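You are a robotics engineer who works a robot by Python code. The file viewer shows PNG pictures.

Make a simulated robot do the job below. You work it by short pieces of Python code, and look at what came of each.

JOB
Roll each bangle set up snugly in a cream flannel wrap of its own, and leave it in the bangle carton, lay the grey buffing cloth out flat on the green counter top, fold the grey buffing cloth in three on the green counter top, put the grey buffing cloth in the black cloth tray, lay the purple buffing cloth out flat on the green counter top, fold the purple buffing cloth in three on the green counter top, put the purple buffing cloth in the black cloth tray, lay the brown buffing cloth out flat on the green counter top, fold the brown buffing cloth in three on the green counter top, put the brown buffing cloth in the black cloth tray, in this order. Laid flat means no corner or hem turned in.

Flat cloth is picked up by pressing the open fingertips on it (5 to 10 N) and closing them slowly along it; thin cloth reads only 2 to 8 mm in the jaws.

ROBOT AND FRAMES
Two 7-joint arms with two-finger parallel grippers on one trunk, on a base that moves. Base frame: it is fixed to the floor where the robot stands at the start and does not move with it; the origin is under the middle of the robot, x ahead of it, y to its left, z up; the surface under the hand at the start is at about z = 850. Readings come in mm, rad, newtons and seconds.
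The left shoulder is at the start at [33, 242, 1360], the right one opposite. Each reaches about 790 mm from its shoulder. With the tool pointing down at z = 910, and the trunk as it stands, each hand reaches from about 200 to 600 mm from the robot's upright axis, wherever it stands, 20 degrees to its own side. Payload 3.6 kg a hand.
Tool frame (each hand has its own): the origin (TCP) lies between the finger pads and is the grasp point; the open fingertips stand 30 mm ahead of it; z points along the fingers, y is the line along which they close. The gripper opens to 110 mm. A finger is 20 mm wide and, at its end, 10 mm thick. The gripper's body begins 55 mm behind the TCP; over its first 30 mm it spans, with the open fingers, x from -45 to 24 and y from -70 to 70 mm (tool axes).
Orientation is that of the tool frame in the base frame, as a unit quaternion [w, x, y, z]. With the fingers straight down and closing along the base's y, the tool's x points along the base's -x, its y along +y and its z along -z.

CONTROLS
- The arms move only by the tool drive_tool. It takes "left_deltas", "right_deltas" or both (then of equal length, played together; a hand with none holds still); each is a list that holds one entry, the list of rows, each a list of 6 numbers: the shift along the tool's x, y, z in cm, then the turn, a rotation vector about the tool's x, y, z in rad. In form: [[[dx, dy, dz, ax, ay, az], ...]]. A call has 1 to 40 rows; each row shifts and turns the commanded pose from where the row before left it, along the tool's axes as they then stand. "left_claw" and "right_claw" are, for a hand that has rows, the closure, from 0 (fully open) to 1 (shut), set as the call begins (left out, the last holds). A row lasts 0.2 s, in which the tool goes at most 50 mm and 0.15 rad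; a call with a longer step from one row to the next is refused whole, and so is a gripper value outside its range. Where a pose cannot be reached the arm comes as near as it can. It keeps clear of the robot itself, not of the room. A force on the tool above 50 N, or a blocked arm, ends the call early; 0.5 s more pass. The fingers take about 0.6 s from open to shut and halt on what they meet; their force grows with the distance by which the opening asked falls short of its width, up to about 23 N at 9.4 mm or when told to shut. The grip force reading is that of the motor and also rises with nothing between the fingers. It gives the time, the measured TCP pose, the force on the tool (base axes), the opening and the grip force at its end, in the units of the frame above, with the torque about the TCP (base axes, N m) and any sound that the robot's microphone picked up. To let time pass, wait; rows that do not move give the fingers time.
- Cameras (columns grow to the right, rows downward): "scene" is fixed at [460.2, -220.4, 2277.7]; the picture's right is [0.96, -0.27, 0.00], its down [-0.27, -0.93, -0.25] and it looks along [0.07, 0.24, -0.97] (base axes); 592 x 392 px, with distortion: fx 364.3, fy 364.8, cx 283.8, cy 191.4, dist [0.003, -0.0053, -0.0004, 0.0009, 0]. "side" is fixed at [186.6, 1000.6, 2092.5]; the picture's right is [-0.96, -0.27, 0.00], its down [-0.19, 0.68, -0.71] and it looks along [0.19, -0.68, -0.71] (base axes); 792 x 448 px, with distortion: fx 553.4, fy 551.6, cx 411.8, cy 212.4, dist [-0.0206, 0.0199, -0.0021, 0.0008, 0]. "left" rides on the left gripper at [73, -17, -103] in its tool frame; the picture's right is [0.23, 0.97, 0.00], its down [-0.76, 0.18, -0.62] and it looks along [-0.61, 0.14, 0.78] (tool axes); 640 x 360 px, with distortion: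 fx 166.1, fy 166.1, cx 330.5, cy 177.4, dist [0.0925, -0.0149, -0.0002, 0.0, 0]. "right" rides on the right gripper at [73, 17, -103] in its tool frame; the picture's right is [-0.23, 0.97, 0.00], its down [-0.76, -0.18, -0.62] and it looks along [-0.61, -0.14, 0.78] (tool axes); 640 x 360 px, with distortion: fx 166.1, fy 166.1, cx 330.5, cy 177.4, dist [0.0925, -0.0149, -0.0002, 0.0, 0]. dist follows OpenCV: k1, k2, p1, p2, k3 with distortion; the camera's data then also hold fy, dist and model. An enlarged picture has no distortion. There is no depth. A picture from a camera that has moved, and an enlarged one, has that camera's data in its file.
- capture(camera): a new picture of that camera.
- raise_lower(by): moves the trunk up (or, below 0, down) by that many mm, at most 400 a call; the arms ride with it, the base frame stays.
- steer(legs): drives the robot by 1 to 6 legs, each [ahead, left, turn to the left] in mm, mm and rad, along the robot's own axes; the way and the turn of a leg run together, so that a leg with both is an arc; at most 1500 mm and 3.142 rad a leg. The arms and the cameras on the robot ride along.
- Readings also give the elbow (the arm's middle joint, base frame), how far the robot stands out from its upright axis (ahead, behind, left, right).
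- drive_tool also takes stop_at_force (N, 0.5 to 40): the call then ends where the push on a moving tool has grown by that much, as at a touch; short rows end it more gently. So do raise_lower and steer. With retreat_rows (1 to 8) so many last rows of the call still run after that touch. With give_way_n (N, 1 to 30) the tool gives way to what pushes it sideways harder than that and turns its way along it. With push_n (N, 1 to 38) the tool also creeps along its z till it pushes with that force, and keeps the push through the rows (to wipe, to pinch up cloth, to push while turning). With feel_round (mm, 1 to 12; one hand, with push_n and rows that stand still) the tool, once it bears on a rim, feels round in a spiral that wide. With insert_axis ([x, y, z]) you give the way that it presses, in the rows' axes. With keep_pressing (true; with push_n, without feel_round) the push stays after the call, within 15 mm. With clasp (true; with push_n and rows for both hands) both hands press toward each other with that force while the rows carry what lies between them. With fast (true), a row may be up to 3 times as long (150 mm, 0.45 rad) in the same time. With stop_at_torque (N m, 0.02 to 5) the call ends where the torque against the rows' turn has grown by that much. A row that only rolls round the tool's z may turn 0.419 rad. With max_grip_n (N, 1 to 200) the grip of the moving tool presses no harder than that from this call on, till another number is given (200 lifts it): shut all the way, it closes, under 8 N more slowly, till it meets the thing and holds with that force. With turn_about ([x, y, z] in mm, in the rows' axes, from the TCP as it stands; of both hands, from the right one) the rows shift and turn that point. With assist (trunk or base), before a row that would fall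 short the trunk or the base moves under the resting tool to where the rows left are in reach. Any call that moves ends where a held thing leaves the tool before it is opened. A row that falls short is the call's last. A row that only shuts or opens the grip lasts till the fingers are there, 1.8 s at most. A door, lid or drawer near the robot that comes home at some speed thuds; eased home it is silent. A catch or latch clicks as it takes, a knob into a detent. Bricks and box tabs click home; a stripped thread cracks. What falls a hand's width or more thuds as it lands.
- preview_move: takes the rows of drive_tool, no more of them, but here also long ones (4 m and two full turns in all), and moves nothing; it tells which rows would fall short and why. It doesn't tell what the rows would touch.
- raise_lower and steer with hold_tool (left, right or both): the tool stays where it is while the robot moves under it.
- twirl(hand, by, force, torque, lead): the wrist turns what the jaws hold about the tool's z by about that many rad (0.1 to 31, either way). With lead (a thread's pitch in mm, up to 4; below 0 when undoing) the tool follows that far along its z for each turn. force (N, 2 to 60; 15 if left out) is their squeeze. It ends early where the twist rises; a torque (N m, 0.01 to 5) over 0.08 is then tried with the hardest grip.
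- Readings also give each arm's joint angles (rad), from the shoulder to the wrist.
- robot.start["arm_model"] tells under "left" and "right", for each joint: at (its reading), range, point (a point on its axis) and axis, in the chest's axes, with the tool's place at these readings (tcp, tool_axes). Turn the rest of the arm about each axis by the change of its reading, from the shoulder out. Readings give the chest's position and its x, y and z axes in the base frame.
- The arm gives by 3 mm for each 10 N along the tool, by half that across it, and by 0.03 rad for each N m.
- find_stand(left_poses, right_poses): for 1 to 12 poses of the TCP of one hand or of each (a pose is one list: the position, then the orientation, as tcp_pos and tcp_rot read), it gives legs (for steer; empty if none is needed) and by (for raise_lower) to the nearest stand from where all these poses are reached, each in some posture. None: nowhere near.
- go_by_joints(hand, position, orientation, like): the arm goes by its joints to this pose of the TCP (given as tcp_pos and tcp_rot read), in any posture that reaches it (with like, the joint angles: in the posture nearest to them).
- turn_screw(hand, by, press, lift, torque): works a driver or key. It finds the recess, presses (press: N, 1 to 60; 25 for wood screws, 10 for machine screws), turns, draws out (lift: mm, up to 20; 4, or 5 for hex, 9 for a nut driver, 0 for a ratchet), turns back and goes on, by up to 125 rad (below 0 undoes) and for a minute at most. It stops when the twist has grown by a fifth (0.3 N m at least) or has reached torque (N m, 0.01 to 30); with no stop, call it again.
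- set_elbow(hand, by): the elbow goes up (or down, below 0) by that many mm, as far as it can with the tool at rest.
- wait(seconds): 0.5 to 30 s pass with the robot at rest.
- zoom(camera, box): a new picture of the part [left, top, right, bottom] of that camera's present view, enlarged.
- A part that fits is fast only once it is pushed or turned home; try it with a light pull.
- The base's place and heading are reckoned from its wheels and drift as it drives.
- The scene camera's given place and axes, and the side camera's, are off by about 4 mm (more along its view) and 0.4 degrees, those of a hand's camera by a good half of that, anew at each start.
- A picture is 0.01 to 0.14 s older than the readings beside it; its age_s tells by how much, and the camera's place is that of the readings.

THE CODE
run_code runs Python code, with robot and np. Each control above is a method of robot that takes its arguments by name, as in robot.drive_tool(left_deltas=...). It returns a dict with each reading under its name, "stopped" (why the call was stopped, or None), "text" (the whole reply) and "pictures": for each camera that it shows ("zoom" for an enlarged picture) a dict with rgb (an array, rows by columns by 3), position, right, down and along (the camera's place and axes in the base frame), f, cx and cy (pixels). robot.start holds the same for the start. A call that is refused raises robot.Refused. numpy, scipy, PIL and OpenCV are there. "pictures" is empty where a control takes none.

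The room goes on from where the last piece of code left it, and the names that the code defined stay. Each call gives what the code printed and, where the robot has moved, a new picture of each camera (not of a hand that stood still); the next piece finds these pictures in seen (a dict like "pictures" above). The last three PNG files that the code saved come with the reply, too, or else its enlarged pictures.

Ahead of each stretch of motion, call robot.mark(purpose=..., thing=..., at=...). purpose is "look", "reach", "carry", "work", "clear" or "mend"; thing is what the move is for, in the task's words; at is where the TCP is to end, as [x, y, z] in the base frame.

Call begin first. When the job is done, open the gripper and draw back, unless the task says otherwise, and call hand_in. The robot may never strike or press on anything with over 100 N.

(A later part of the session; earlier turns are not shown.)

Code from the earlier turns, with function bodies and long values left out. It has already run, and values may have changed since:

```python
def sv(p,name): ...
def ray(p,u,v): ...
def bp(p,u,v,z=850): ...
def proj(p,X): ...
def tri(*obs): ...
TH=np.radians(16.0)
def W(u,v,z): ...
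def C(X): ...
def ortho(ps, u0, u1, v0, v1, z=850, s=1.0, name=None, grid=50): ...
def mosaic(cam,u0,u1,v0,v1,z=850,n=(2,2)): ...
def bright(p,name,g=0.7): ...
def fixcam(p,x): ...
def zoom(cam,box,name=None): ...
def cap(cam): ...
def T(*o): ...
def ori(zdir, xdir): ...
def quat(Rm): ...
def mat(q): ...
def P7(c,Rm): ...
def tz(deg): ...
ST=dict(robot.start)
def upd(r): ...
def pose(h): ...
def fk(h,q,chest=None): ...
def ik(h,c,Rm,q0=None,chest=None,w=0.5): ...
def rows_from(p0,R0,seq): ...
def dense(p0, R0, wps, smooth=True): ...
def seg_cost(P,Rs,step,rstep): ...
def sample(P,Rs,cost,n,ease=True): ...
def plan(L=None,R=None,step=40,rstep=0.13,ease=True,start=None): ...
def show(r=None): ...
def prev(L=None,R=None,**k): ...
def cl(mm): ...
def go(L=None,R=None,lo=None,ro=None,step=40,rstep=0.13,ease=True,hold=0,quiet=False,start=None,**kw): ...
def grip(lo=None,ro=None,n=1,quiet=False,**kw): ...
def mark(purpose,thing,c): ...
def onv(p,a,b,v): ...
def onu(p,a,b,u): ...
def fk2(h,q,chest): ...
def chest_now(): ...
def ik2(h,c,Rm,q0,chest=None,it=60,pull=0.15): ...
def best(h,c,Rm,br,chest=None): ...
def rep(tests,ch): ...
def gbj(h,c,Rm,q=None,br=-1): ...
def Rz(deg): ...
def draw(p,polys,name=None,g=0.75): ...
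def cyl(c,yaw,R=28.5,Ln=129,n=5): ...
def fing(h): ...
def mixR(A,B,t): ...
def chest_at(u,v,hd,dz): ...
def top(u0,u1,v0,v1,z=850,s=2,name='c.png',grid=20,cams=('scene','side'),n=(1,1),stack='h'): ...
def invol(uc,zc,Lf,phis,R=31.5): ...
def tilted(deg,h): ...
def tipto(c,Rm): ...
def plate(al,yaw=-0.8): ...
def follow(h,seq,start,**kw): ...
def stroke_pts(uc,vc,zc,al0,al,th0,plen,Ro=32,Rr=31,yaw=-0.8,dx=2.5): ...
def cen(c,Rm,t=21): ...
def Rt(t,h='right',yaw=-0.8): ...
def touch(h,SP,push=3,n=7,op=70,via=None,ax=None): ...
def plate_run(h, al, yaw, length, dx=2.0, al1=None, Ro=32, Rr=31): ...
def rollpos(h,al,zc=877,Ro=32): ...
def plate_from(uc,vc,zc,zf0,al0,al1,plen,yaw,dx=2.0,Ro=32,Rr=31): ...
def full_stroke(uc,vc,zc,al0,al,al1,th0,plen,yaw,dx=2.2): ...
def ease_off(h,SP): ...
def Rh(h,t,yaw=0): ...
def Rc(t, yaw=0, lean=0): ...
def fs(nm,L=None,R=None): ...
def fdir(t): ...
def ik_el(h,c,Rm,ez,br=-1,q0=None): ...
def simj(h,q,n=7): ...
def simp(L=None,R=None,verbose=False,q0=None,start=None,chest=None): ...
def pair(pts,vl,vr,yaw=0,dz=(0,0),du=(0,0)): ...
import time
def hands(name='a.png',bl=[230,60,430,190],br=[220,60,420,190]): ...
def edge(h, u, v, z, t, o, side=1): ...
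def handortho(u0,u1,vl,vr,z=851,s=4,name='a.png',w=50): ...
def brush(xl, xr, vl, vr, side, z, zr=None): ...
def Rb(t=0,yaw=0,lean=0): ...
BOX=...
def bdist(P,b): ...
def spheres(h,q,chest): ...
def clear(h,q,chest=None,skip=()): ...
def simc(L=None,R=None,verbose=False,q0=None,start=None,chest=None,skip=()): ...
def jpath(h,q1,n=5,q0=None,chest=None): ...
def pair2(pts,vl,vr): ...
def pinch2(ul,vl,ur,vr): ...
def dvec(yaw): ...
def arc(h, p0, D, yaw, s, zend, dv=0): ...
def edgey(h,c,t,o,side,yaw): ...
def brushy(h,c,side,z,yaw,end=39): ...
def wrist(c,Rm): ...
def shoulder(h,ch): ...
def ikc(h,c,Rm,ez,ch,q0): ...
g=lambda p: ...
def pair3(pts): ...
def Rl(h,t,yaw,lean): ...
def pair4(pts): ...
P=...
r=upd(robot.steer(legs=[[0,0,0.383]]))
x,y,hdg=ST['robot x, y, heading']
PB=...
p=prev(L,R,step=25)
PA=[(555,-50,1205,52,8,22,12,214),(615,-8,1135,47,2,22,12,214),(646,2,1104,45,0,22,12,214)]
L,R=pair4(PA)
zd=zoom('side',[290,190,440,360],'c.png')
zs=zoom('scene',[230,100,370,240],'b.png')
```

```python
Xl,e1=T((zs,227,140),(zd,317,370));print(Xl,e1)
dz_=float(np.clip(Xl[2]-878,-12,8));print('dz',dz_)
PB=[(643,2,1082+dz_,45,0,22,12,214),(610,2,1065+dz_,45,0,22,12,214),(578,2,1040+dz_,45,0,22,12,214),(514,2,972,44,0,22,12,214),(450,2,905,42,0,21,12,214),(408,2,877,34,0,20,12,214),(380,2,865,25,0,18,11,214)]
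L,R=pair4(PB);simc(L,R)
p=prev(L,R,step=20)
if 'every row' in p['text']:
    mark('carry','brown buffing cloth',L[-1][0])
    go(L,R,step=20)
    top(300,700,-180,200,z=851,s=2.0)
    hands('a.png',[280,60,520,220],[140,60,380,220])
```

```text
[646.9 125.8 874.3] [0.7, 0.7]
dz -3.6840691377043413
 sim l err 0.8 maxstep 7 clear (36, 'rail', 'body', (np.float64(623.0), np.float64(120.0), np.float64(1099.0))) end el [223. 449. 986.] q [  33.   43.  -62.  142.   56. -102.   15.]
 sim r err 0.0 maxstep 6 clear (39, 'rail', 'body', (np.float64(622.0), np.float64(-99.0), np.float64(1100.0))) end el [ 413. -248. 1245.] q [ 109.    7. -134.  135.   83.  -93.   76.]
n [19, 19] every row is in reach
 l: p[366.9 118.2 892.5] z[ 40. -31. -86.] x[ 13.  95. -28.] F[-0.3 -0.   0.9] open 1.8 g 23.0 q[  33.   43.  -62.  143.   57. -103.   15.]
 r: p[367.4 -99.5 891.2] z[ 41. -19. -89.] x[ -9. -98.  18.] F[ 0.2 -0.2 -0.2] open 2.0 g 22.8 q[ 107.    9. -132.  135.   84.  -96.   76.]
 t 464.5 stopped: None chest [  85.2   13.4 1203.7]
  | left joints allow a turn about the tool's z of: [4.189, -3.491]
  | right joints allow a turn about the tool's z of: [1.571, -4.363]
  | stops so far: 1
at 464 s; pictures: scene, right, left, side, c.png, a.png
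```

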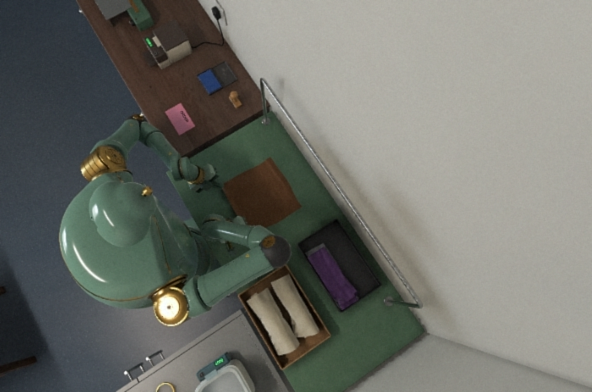

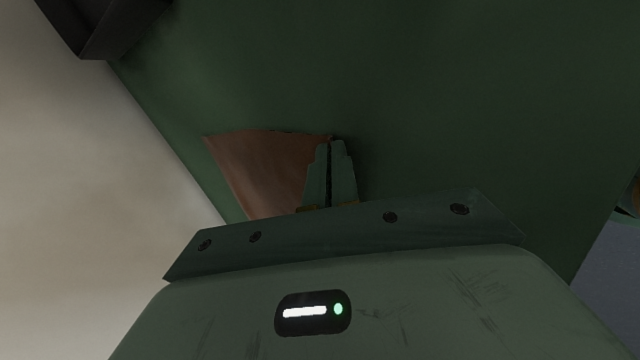

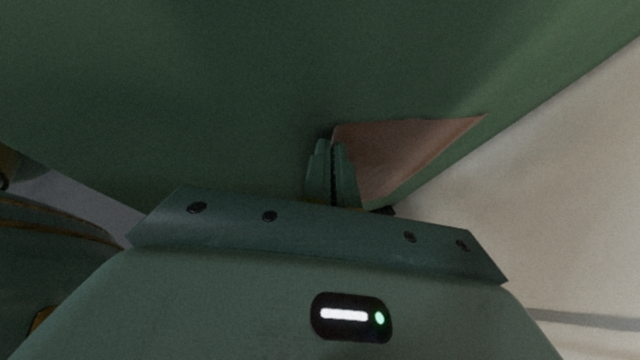

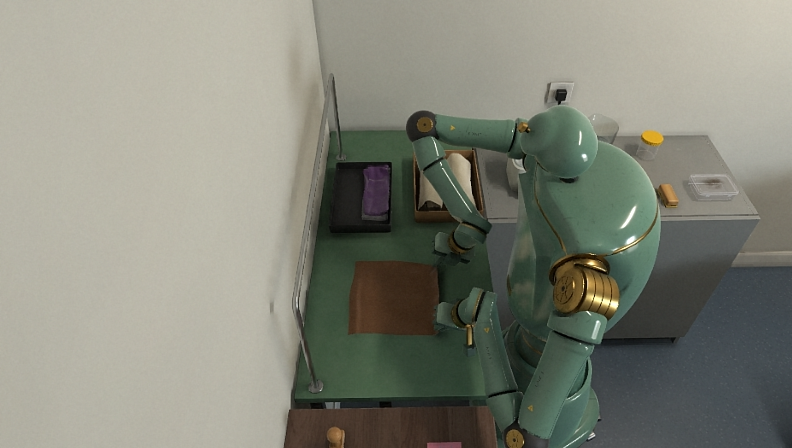

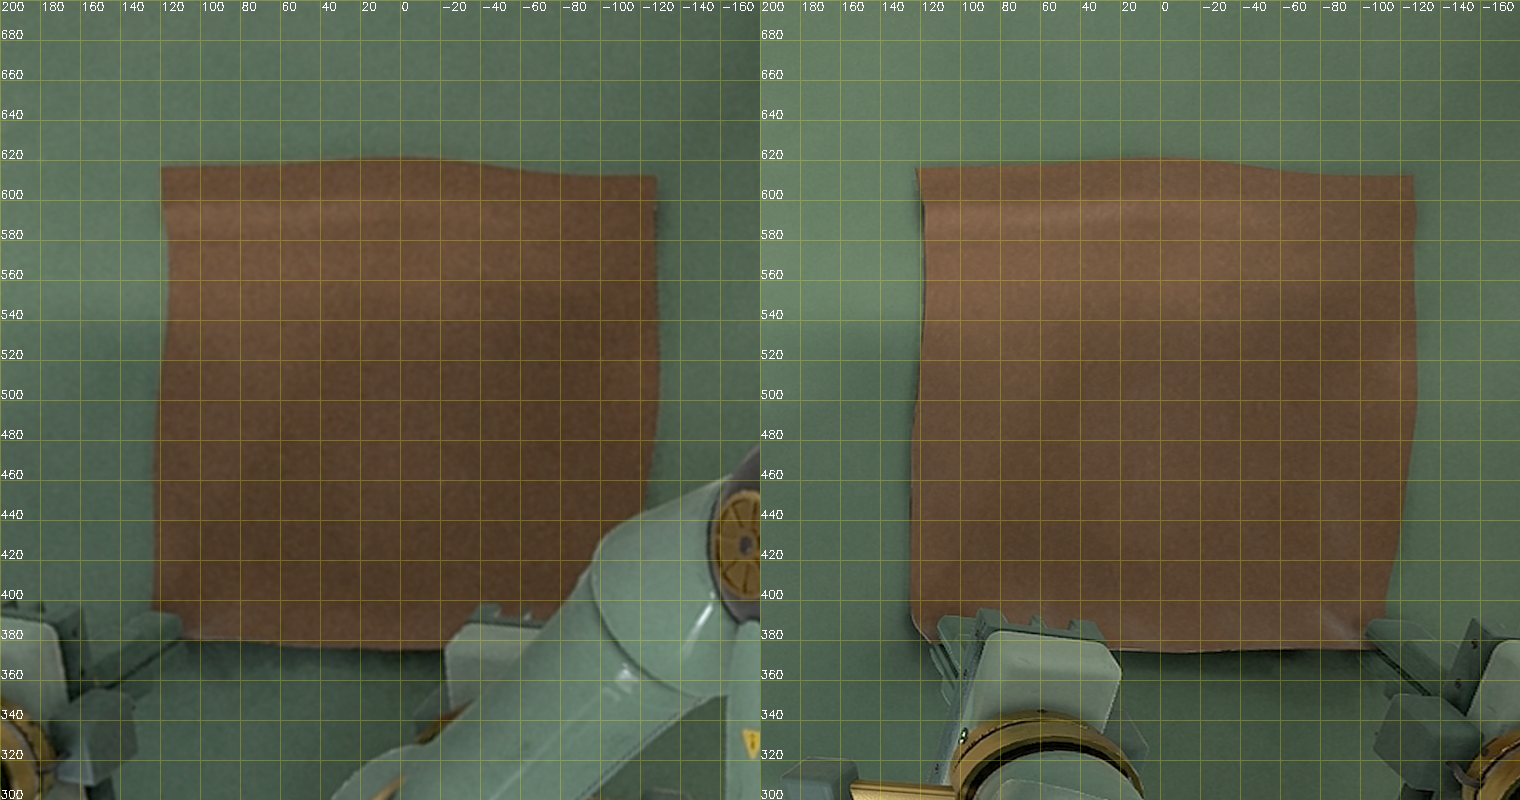

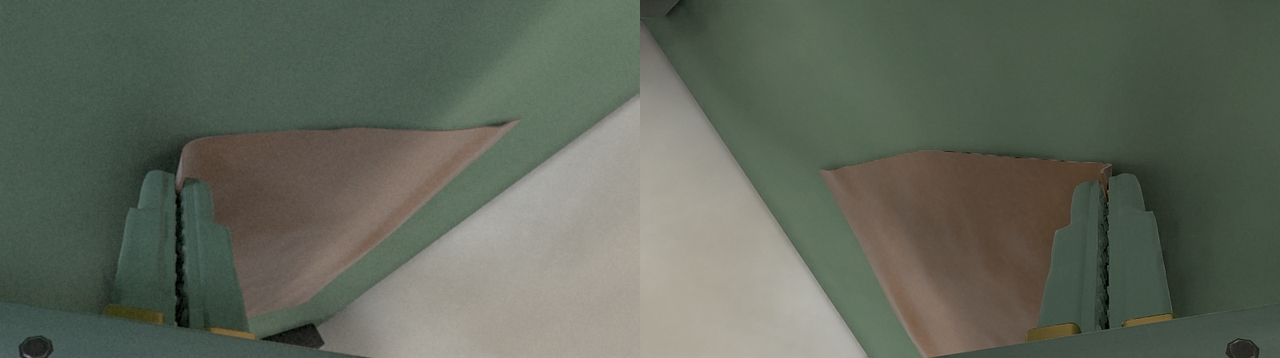

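```python
L,R=pair4([(376,2,889,22,0,15,9,214),(390,2,928,12,0,8,5,214),(478,2,940,0,0,0,0,214)])
simc(L,R);p=prev(L,R,step=22)
if 'every row' in p['text']:
    mark('clear','brown buffing cloth',L[-1][0])
    grip(lo=14,ro=14,n=2,quiet=True)
    go(L,R,step=22)
    top(320,680,-180,200,z=851,s=2.2)
    handortho(345,635,105,-105,s=3,w=70)
    zl,zr=hands('b.png',[210,50,450,185],[210,50,450,185])
```

```text
sim l err 9.2 maxstep 17 clear (79, 'counter', 'body', (np.float64(365.0), np.float64(117.0), np.float64(915.0))) end el [ 371.  365. 1078.] q [  70.   26.  -64.  107.  123. -139.   37.]
 sim r err 0.0 maxstep 11 clear (83, 'counter', 'body', (np.float64(365.0), np.float64(-100.0), np.float64(916.0))) end el [ 382. -359. 1260.] q [ 112.   29. -115.  109.  120.  -82.    9.]
n [9, 9] every row is in reach
 l: p[477.5 108.8 970.8] z[   0.    0. -100.] x[ -0. 100.   0.] F[-0.3  0.1  0.3] open 13.8 g 0.0 q[  71.   26.  -66.  108.  122. -138.   36.]
 r: p[ 477.8 -104.9  971.1] z[   0.    0. -100.] x[   0. -100.   -0.] F[0. 0. 0.] open 13.9 g 0.1 q[ 112.   30. -115.  109.  120.  -82.    9.]
 t 467.6 stopped: None chest [  85.1   13.6 1203.9]
  | left joints allow a turn about the tool's z of: [3.84, -2.618]
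  | right joints allow a turn about the tool's z of: [3.142, -3.84]
  | stops so far: 1
at 468 s; pictures: scene, right, left, side, c.png, a.png, b.png
```

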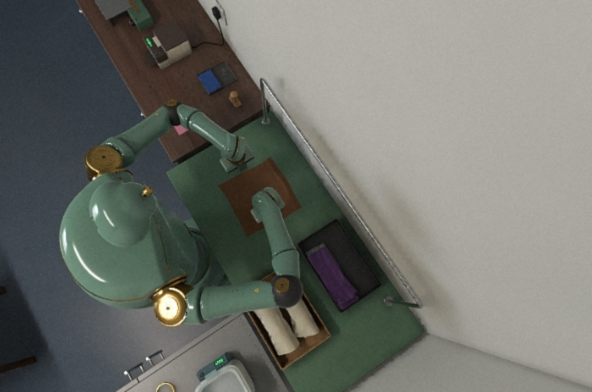

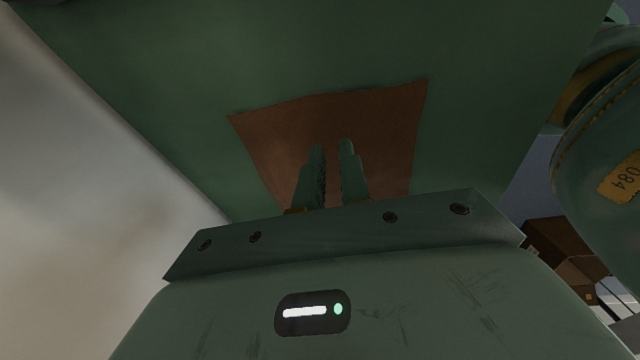

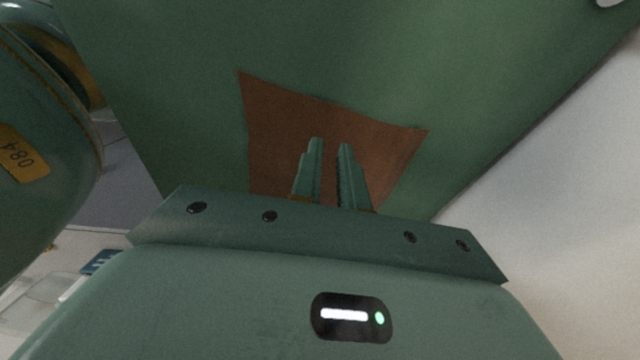

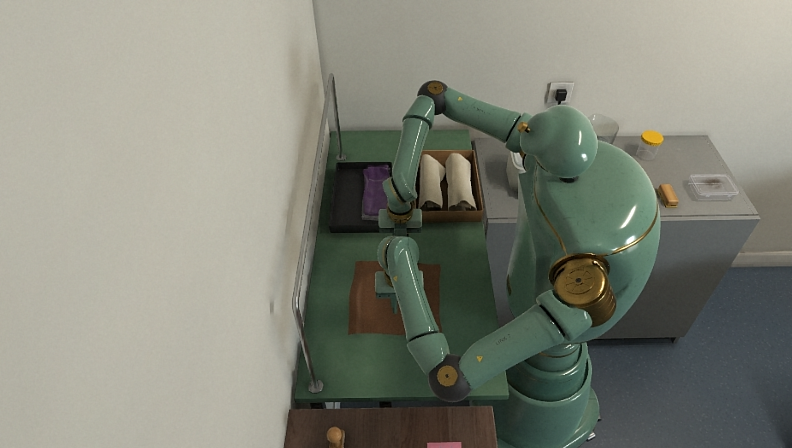

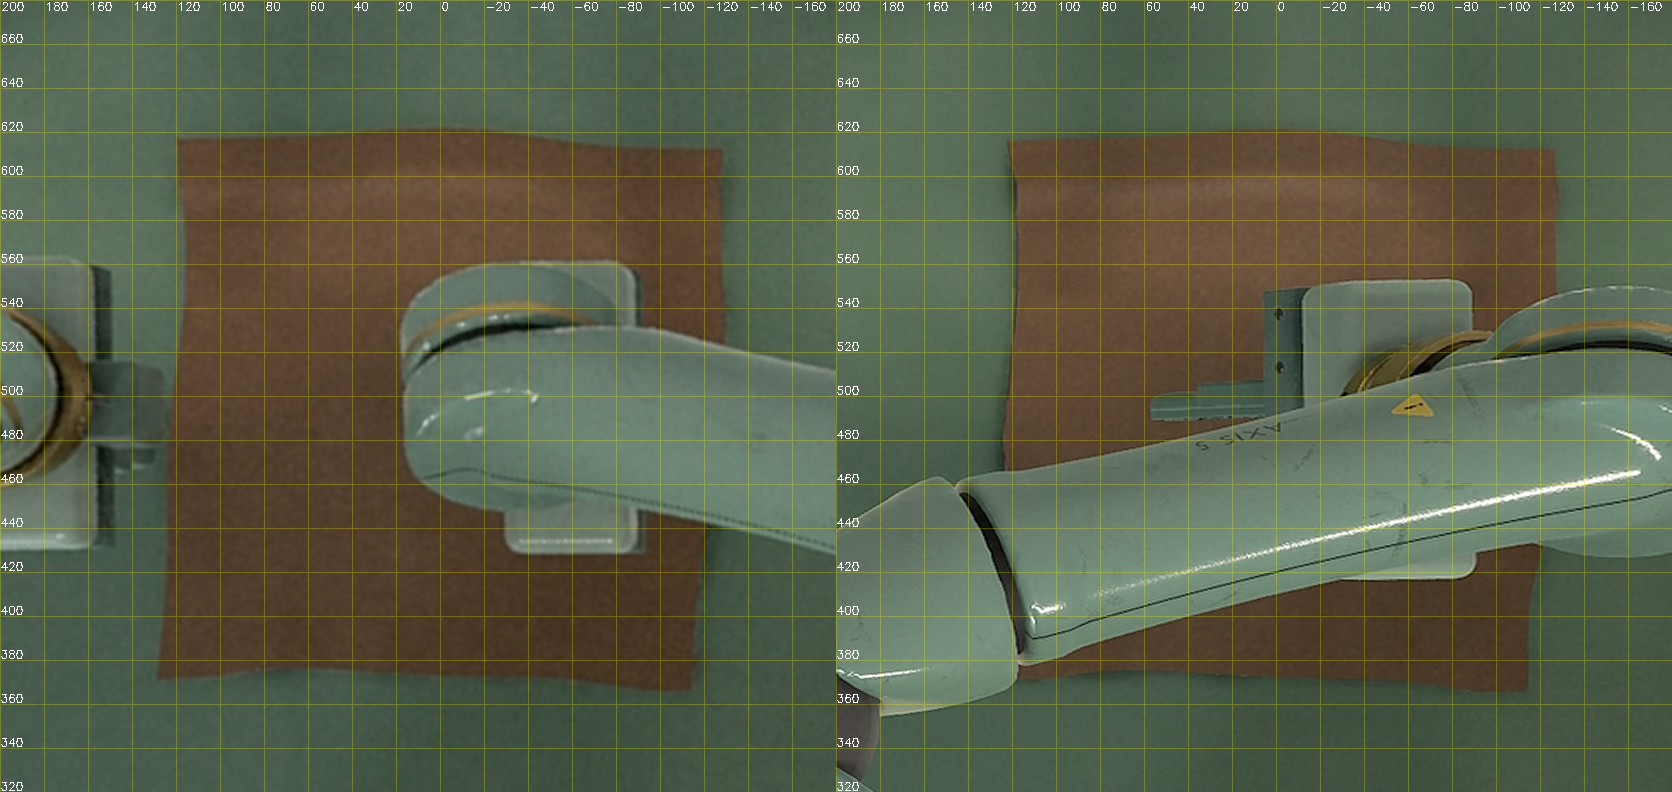

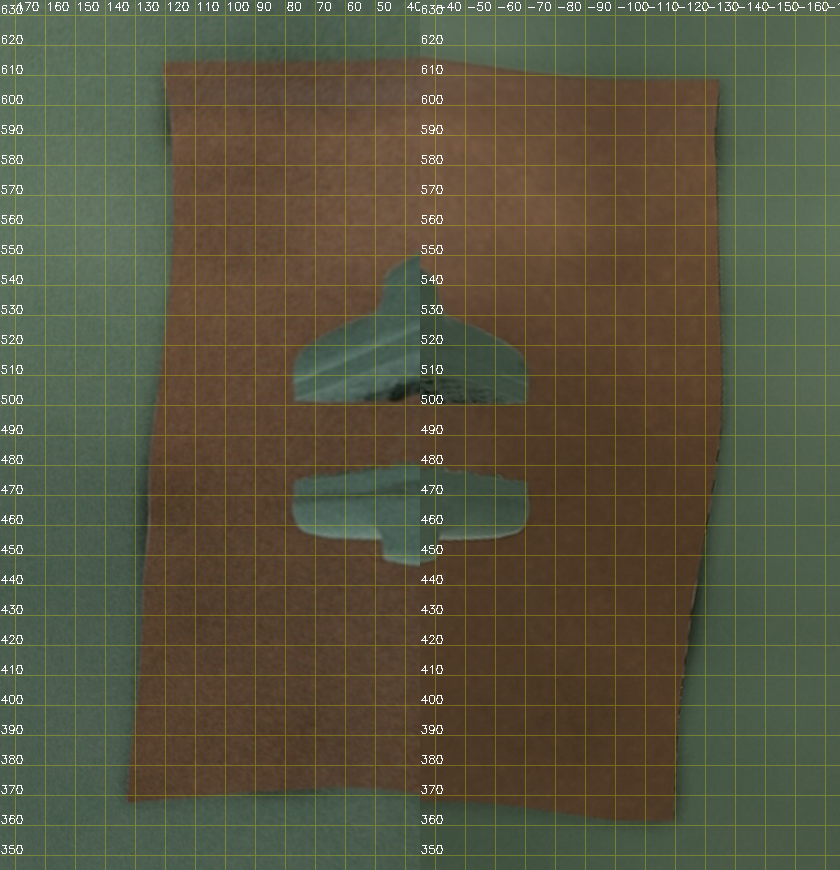

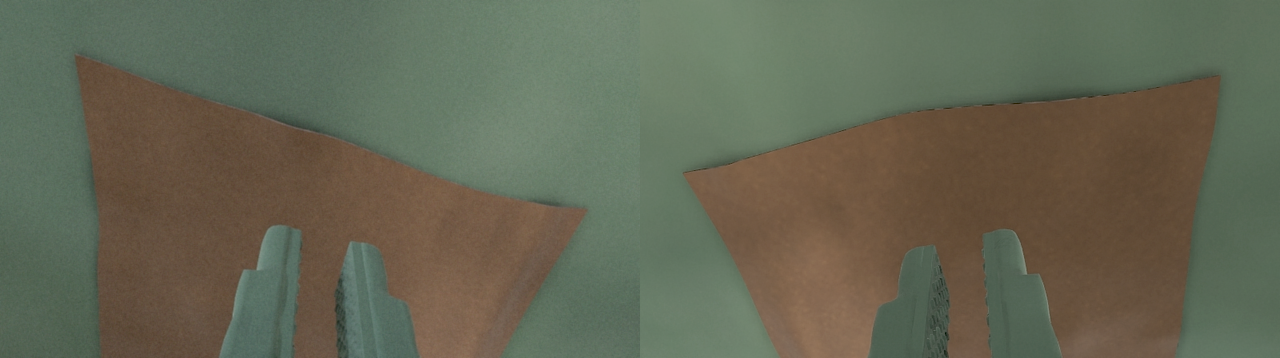

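```python
time.sleep(1.2)
YB=-2;RLb=Rh('left',0,YB);RRb=Rh('right',0,YB)
L=[((562,101,950),RLb),((593,99,915),RLb),((593,99,891),RLb)]
R=[((558,-110,950),RRb),((588.5,-113,915),RRb),((588.5,-113,891),RRb)]
simc(L,R,skip=('counter',))
mark('reach','brown buffing cloth',(593,99,879))
go(L,R,lo=28,ro=28,step=30,quiet=True)
go([((593,99,881),RLb)],[((588.5,-113,881),RRb)],step=7,hold=6,push_n=7,quiet=True)
grip(lo=0,ro=0,n=6,push_n=7,max_grip_n=200)
hands('b.png')
top(320,680,-180,200,z=851,s=2.0)
```

```text
sim l err 0.0 maxstep 7 clear (67, 'rail', 'wrist', (np.float64(593.0), np.float64(99.0), np.float64(914.0))) end el [ 371.  279. 1037.] q [  62.    9.  -51.   70.   91. -129.   -2.]
 sim r err 0.0 maxstep 6 clear (70, 'rail', 'wrist', (np.float64(588.0), np.float64(-113.0), np.float64(914.0))) end el [ 406. -311. 1187.] q [  97.   20. -113.   75.  119.  -80.  -12.]
 l: p[592.7  98.2 879.2] z[   1.   -0. -100.] x[  3. 100.  -0.] F[ 0.9 -0.2  7.4] open 2.3 g 15.3 q[  62.    9.  -52.   69.   89. -126.   -4.]
 r: p[ 588.4 -112.9  879. ] z[   0.   -0. -100.] x[  -4. -100.    0.] F[-1.3 -0.6  7.4] open 2.3 g 14.1 q[  95.   20. -112.   74.  117.  -80.  -12.]
 t 473.4 stopped: None chest [  84.    13.4 1203.9]
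  | left joints allow a turn about the tool's z of: [2.793, -3.491]
  | right joints allow a turn about the tool's z of: [3.491, -2.793]
  | stops so far: 1
at 473 s; pictures: scene, right, left, side, b.png, c.png
```

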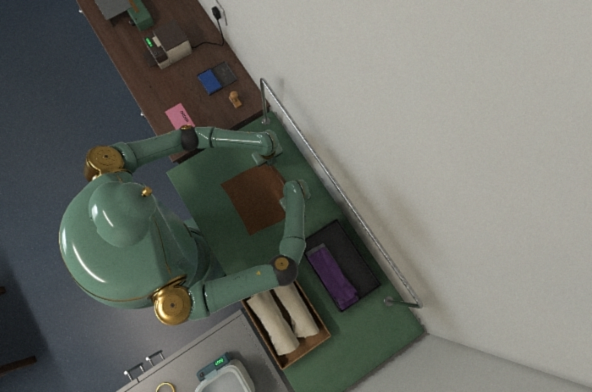

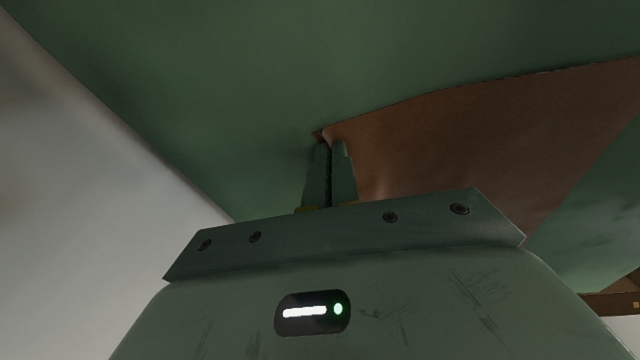

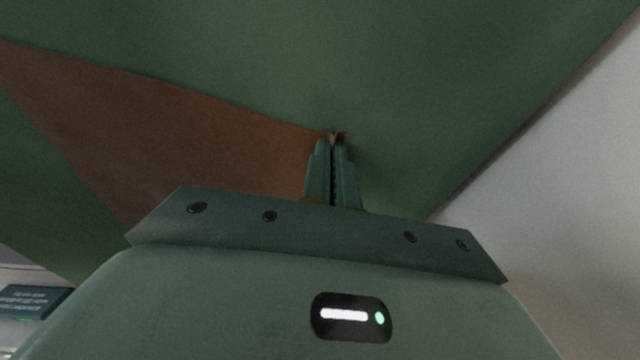

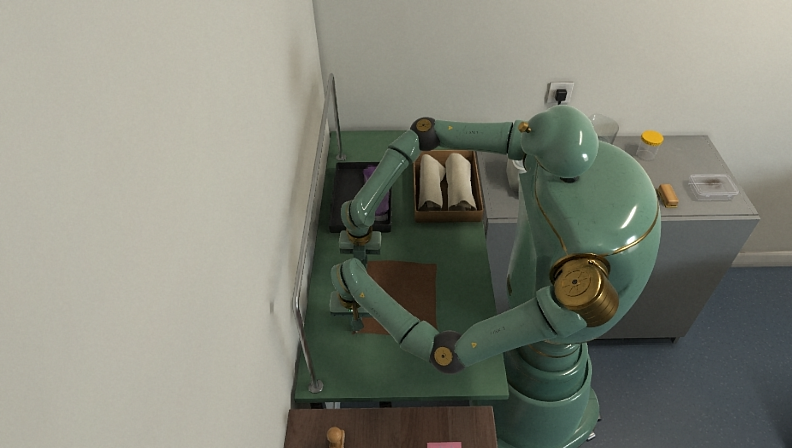

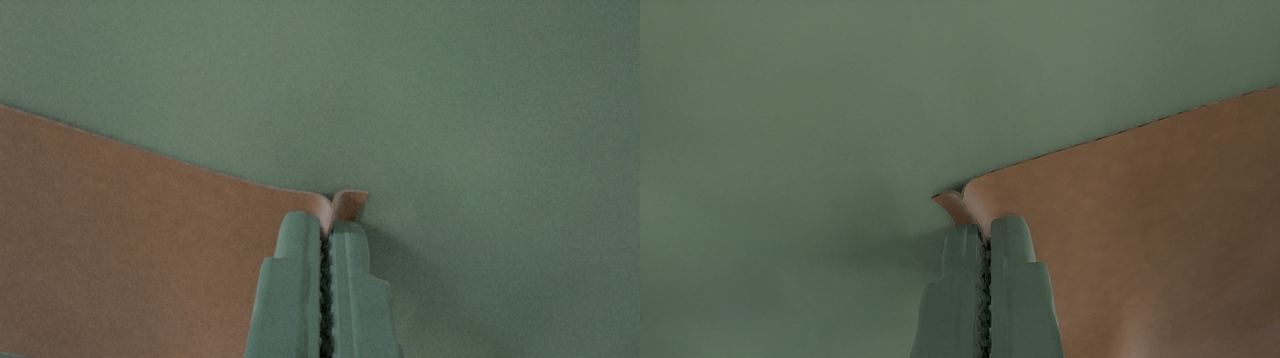

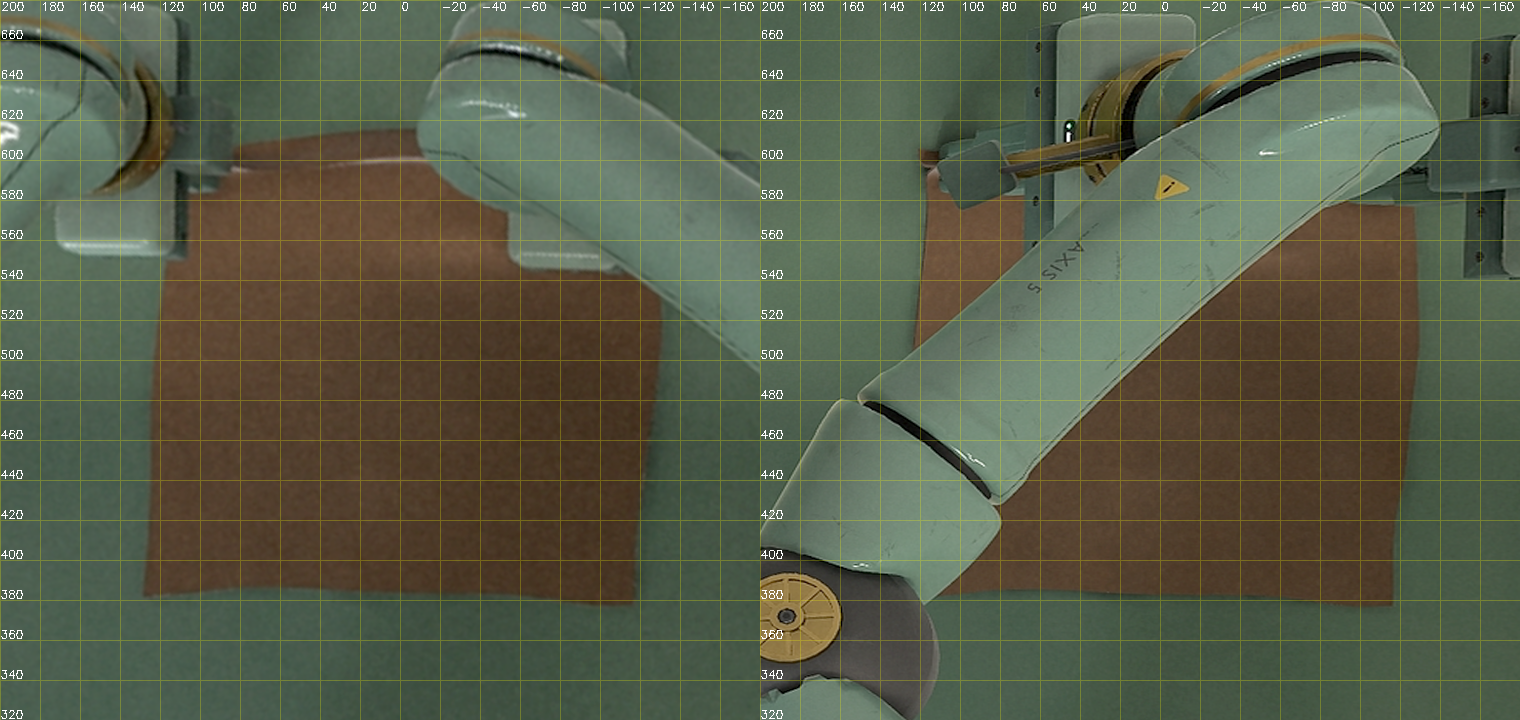

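```python
L,cL=arc('left',(592.7,98.5),95,YB,-1,866,dv=2);R,cR=arc('right',(588.4,-113),95,YB,-1,866,dv=2)
print(cL,cR);simc(L,R,skip=('counter',))
mark('work','brown buffing cloth',L[-1][0])
go(L,R,step=14,quiet=True)
grip(lo=24,ro=24,n=2)
hands('b.png')
handortho(430,570,105,-110,z=855,name='a.png')
top(360,590,-160,160,z=853,s=2.4)
```

```text
[497.8 103.8 866. ] [ 493.5 -107.7  866. ]
 sim l err 0.0 maxstep 11 clear (81, 'rail', 'wrist', (np.float64(586.0), np.float64(99.0), np.float64(902.0))) end el [311. 355. 988.] q [  49.   23.  -58.  113.   80. -130.   19.]
 sim r err 0.0 maxstep 11 clear (85, 'rail', 'wrist', (np.float64(582.0), np.float64(-113.0), np.float64(902.0))) end el [ 388. -357. 1213.] q [ 103.   29. -121.  116.   82.  -75.   30.]
 l: p[489.2 104.4 892.3] z[ 30.  -2. -95.] x[  4. 100.  -1.] F[-0.1 -0.1  0.8] open 24.4 g 0.0 q[  49.   24.  -58.  113.   80. -129.   18.]
 r: p[ 484.  -108.2  891.8] z[ 30.  -1. -95.] x[  -4. -100.    0.] F[ 0.1 -0.3 -0.1] open 24.4 g 0.0 q[ 101.   30. -120.  116.   82.  -77.   30.]
 t 477.3 stopped: None chest [  85.3   13.1 1203.5]
  | left joints allow a turn about the tool's z of: [3.316, -3.142]
  | right joints allow a turn about the tool's z of: [2.443, -3.665]
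  | stops so far: 1
at 477 s; pictures: scene, right, left, side, b.png, a.png, c.png
```

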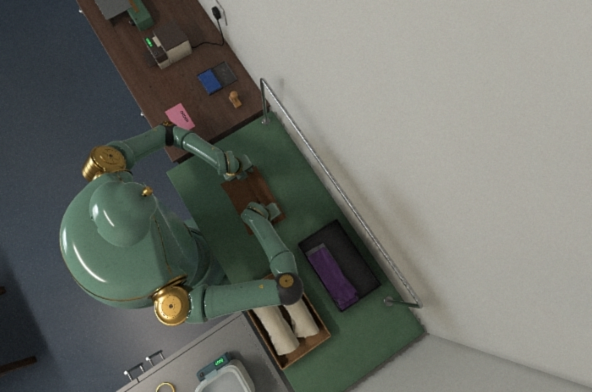

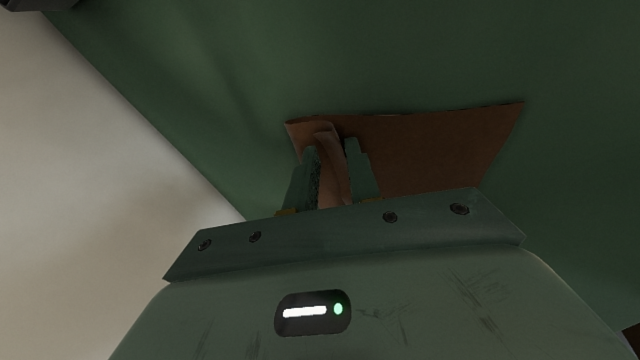

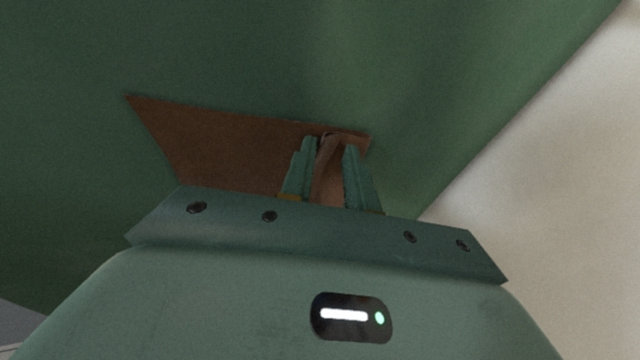

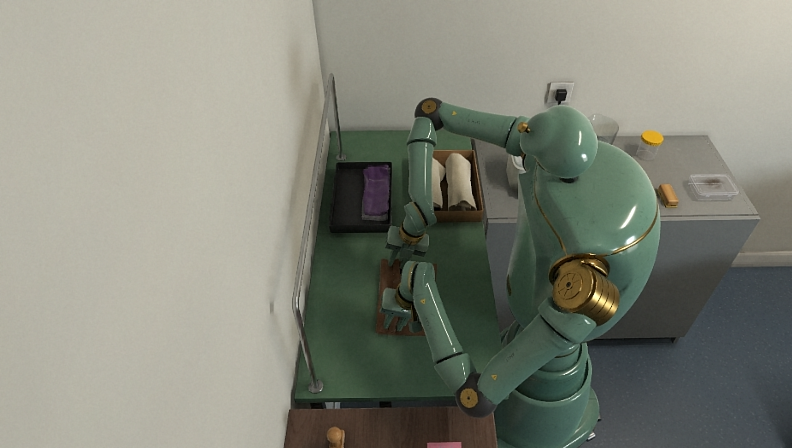

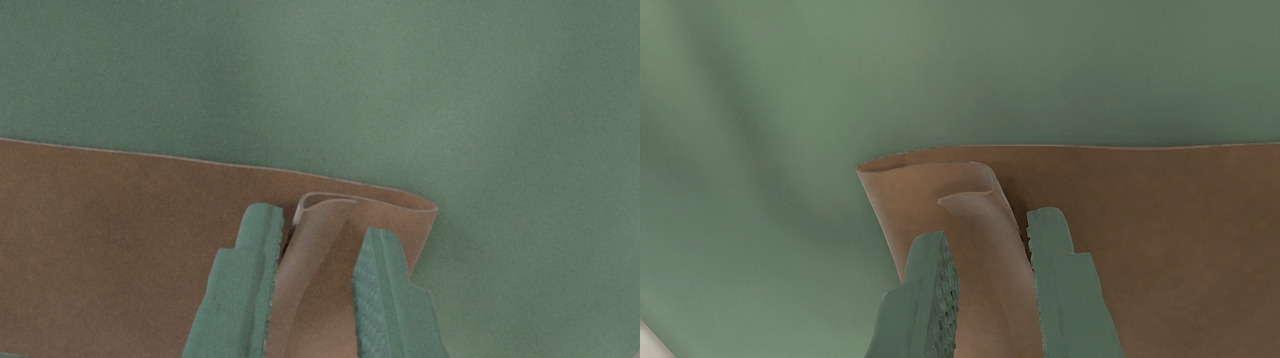

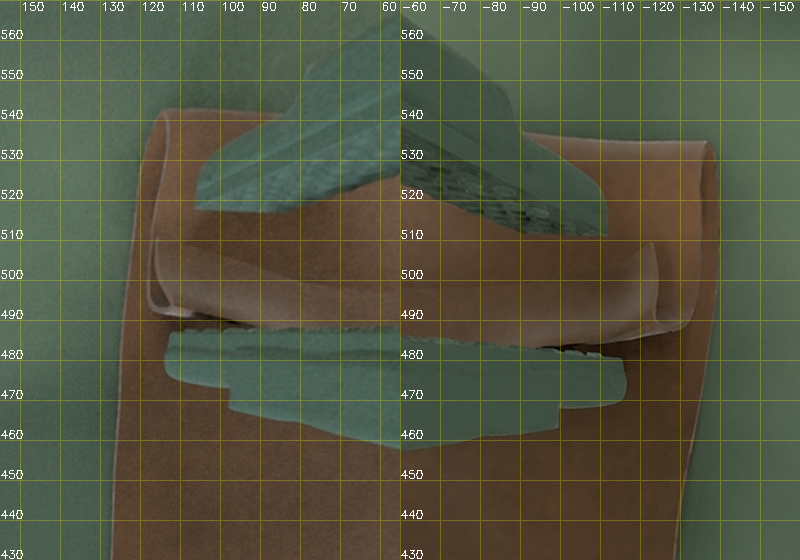

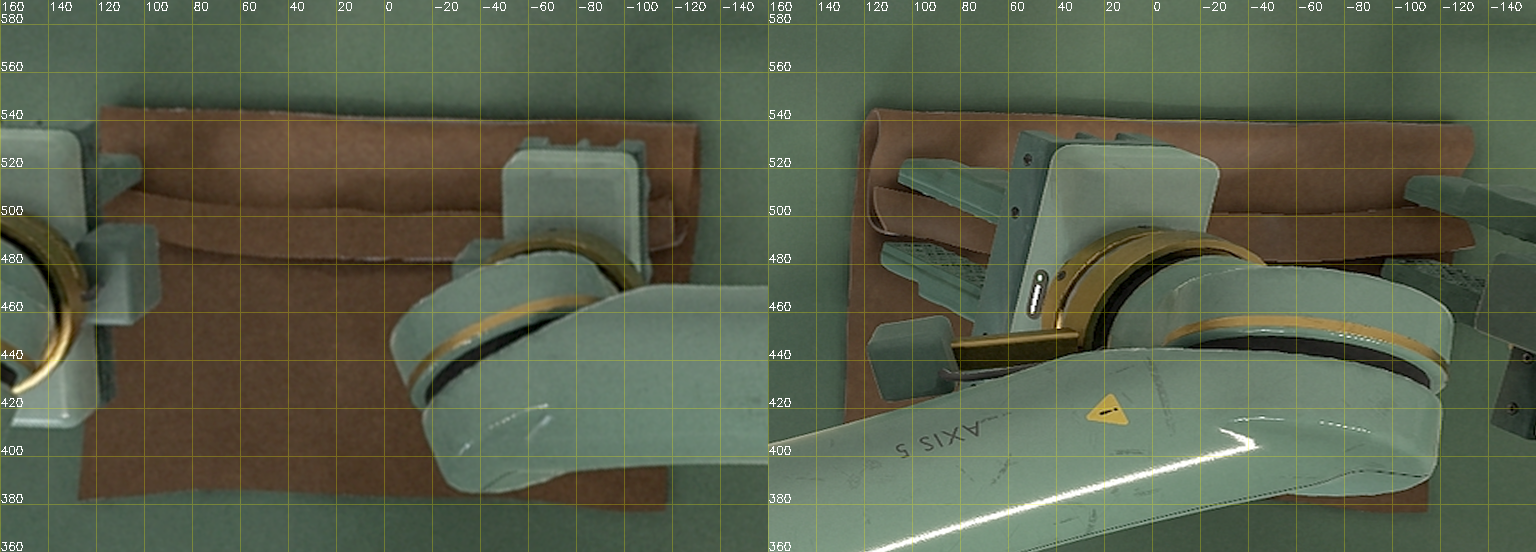

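```python
L=brushy('left',cL+[1,0,0],1,853.6,YB,42);R=brushy('right',cR+[3,0,0],1,853.6,YB,44)
simc(L,R,skip=('counter',))
mark('work','brown buffing cloth',L[-1][0])
go(L,R,lo=40,ro=40,step=10)
hands('b.png')
handortho(350,565,110,-110,name='a.png',s=3.6)
top(340,590,-160,160,z=853,s=2.4)
```

```text
sim l err 0.0 maxstep 8 clear (92, 'desk', 'upper', (np.float64(492.0), np.float64(104.0), np.float64(893.0))) end el [ 339.  358. 1019.] q [  57.   24.  -64.  105.  115. -137.   30.]
 sim r err 0.0 maxstep 9 clear (105, 'tray', 'cam', (np.float64(486.0), np.float64(-107.0), np.float64(886.0))) end el [ 391. -355. 1205.] q [ 101.   28. -118.  108.  115.  -77.   10.]
 l: p[441.4 106.4 885.8] z[-14.   0. -99.] x[  3. 100.  -0.] F[-0.  -0.1  0.3] open 40.4 g 0.1 q[  58.   25.  -65.  105.  115. -136.   30.]
 r: p[ 437.1 -106.   886. ] z[-14.   1. -99.] x[  -4. -100.   -1.] F[ 0.   0.1 -0.1] open 40.4 g 0.0 q[ 101.   29. -118.  108.  114.  -76.   10.]
 t 479.9 stopped: None chest [  85.2   13.2 1203.6]
  | left joints allow a turn about the tool's z of: [3.665, -2.618]
  | right joints allow a turn about the tool's z of: [3.142, -3.316]
  | stops so far: 1
at 480 s; pictures: scene, right, left, side, b.png, a.png, c.png
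```

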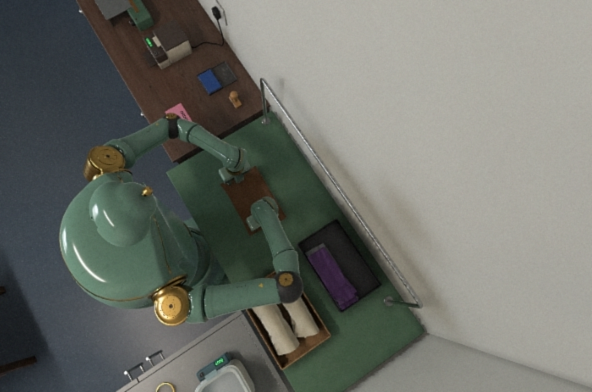

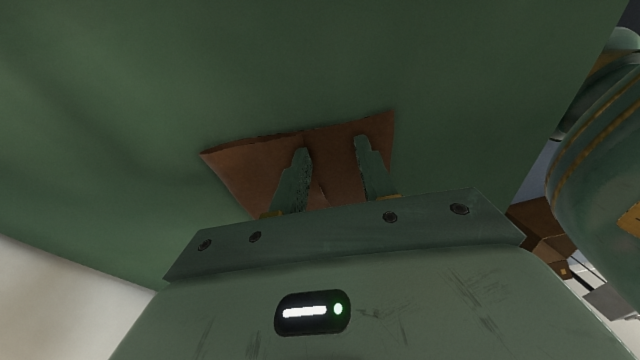

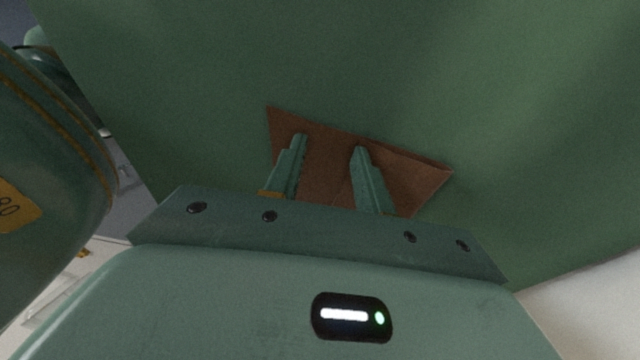

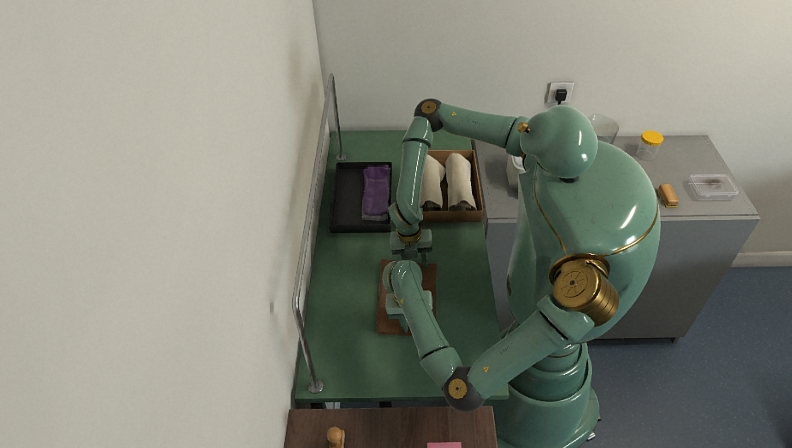

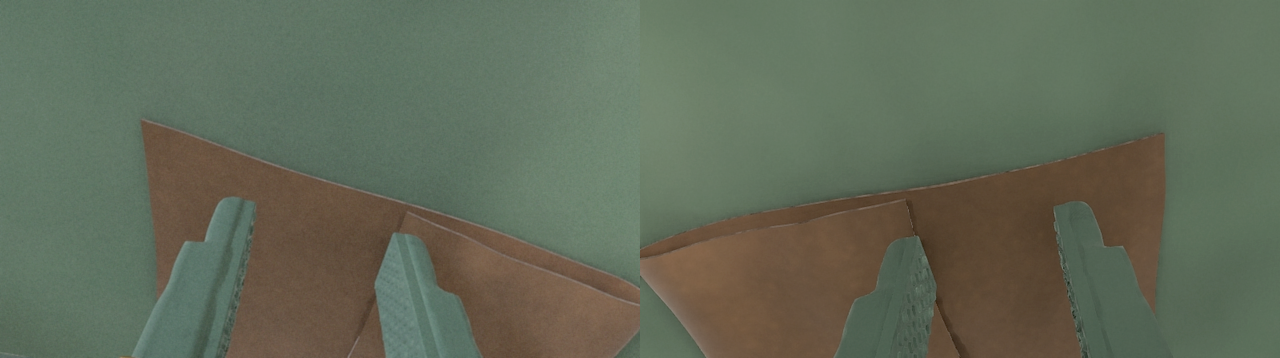

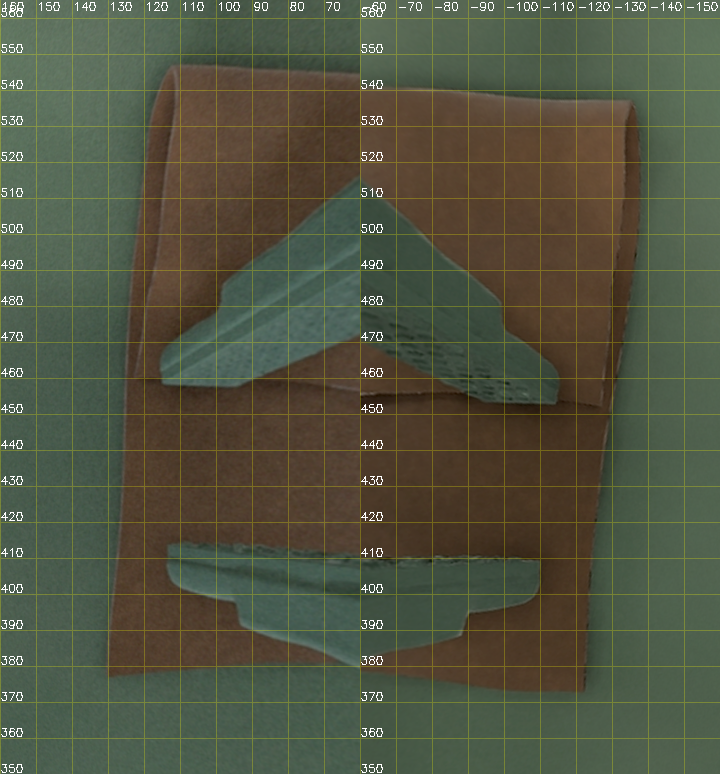

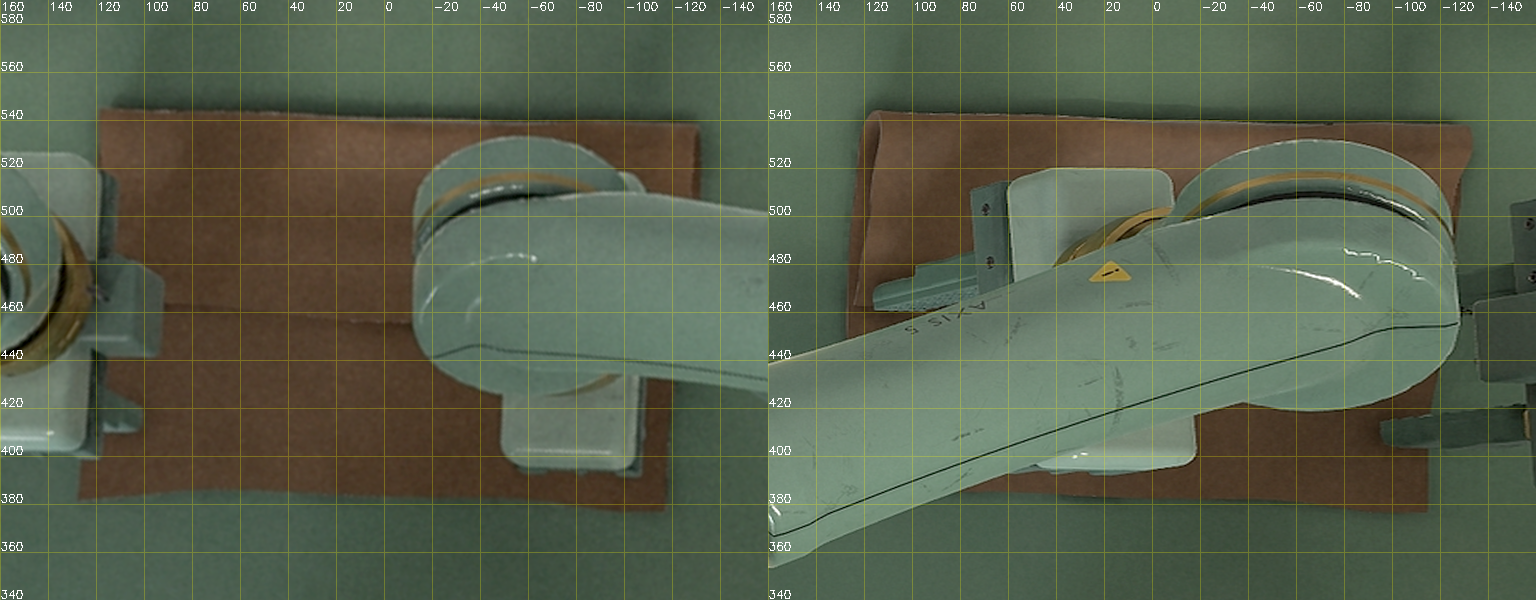

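```python
L=[((431,107,897),Rh('left',-5,YB)),((402,108,895),RLb),((398.5,108,889),RLb)]
R=[((426,-104,897),Rh('right',-5,YB)),((397,-101,895),RRb),((393.5,-101,889),RRb)]
simc(L,R,skip=('counter',))
mark('reach','brown buffing cloth',(398.5,108,879))
go(L,R,lo=28,ro=28,step=16,quiet=True)
go([((398.5,108,881),RLb)],[((393.5,-101,881),RRb)],step=7,hold=6,push_n=7,quiet=True)
grip(lo=0,ro=0,n=6,push_n=7,max_grip_n=200)
hands('b.png')
handortho(350,565,110,-110,name='a.png',s=3.6)
top(340,590,-160,160,z=853,s=2.4)
```

```text
sim l err 0.0 maxstep 6 clear (108, 'desk', 'upper', (np.float64(398.0), np.float64(108.0), np.float64(889.0))) end el [ 323.  380. 1013.] q [  55.   29.  -68.  120.  107. -135.   38.]
 sim r err 0.0 maxstep 7 clear (122, 'carton', 'cam', (np.float64(394.0), np.float64(-101.0), np.float64(889.0))) end el [ 390. -356. 1216.] q [ 104.   28. -122.  123.   99.  -74.   28.]
 l: p[399.2 107.6 878.9] z[  -0.    0. -100.] x[  4. 100.   0.] F[ 0.7 -0.9  6.7] open 2.3 g 18.7 q[  52.   28.  -67.  119.  105. -135.   36.]
 r: p[ 393.8 -100.4  880.3] z[   1.    0. -100.] x[  -3. -100.   -0.] F[0.7 0.7 6.5] open 2.3 g 22.7 q[ 102.   28. -122.  122.   96.  -74.   28.]
 t 485.5 stopped: None chest [  84.6   13.3 1203.9]
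  | left joints allow a turn about the tool's z of: [3.84, -2.443]
  | right joints allow a turn about the tool's z of: [2.443, -3.491]
  | stops so far: 1
at 486 s; pictures: scene, right, left, side, b.png, a.png, c.png
```

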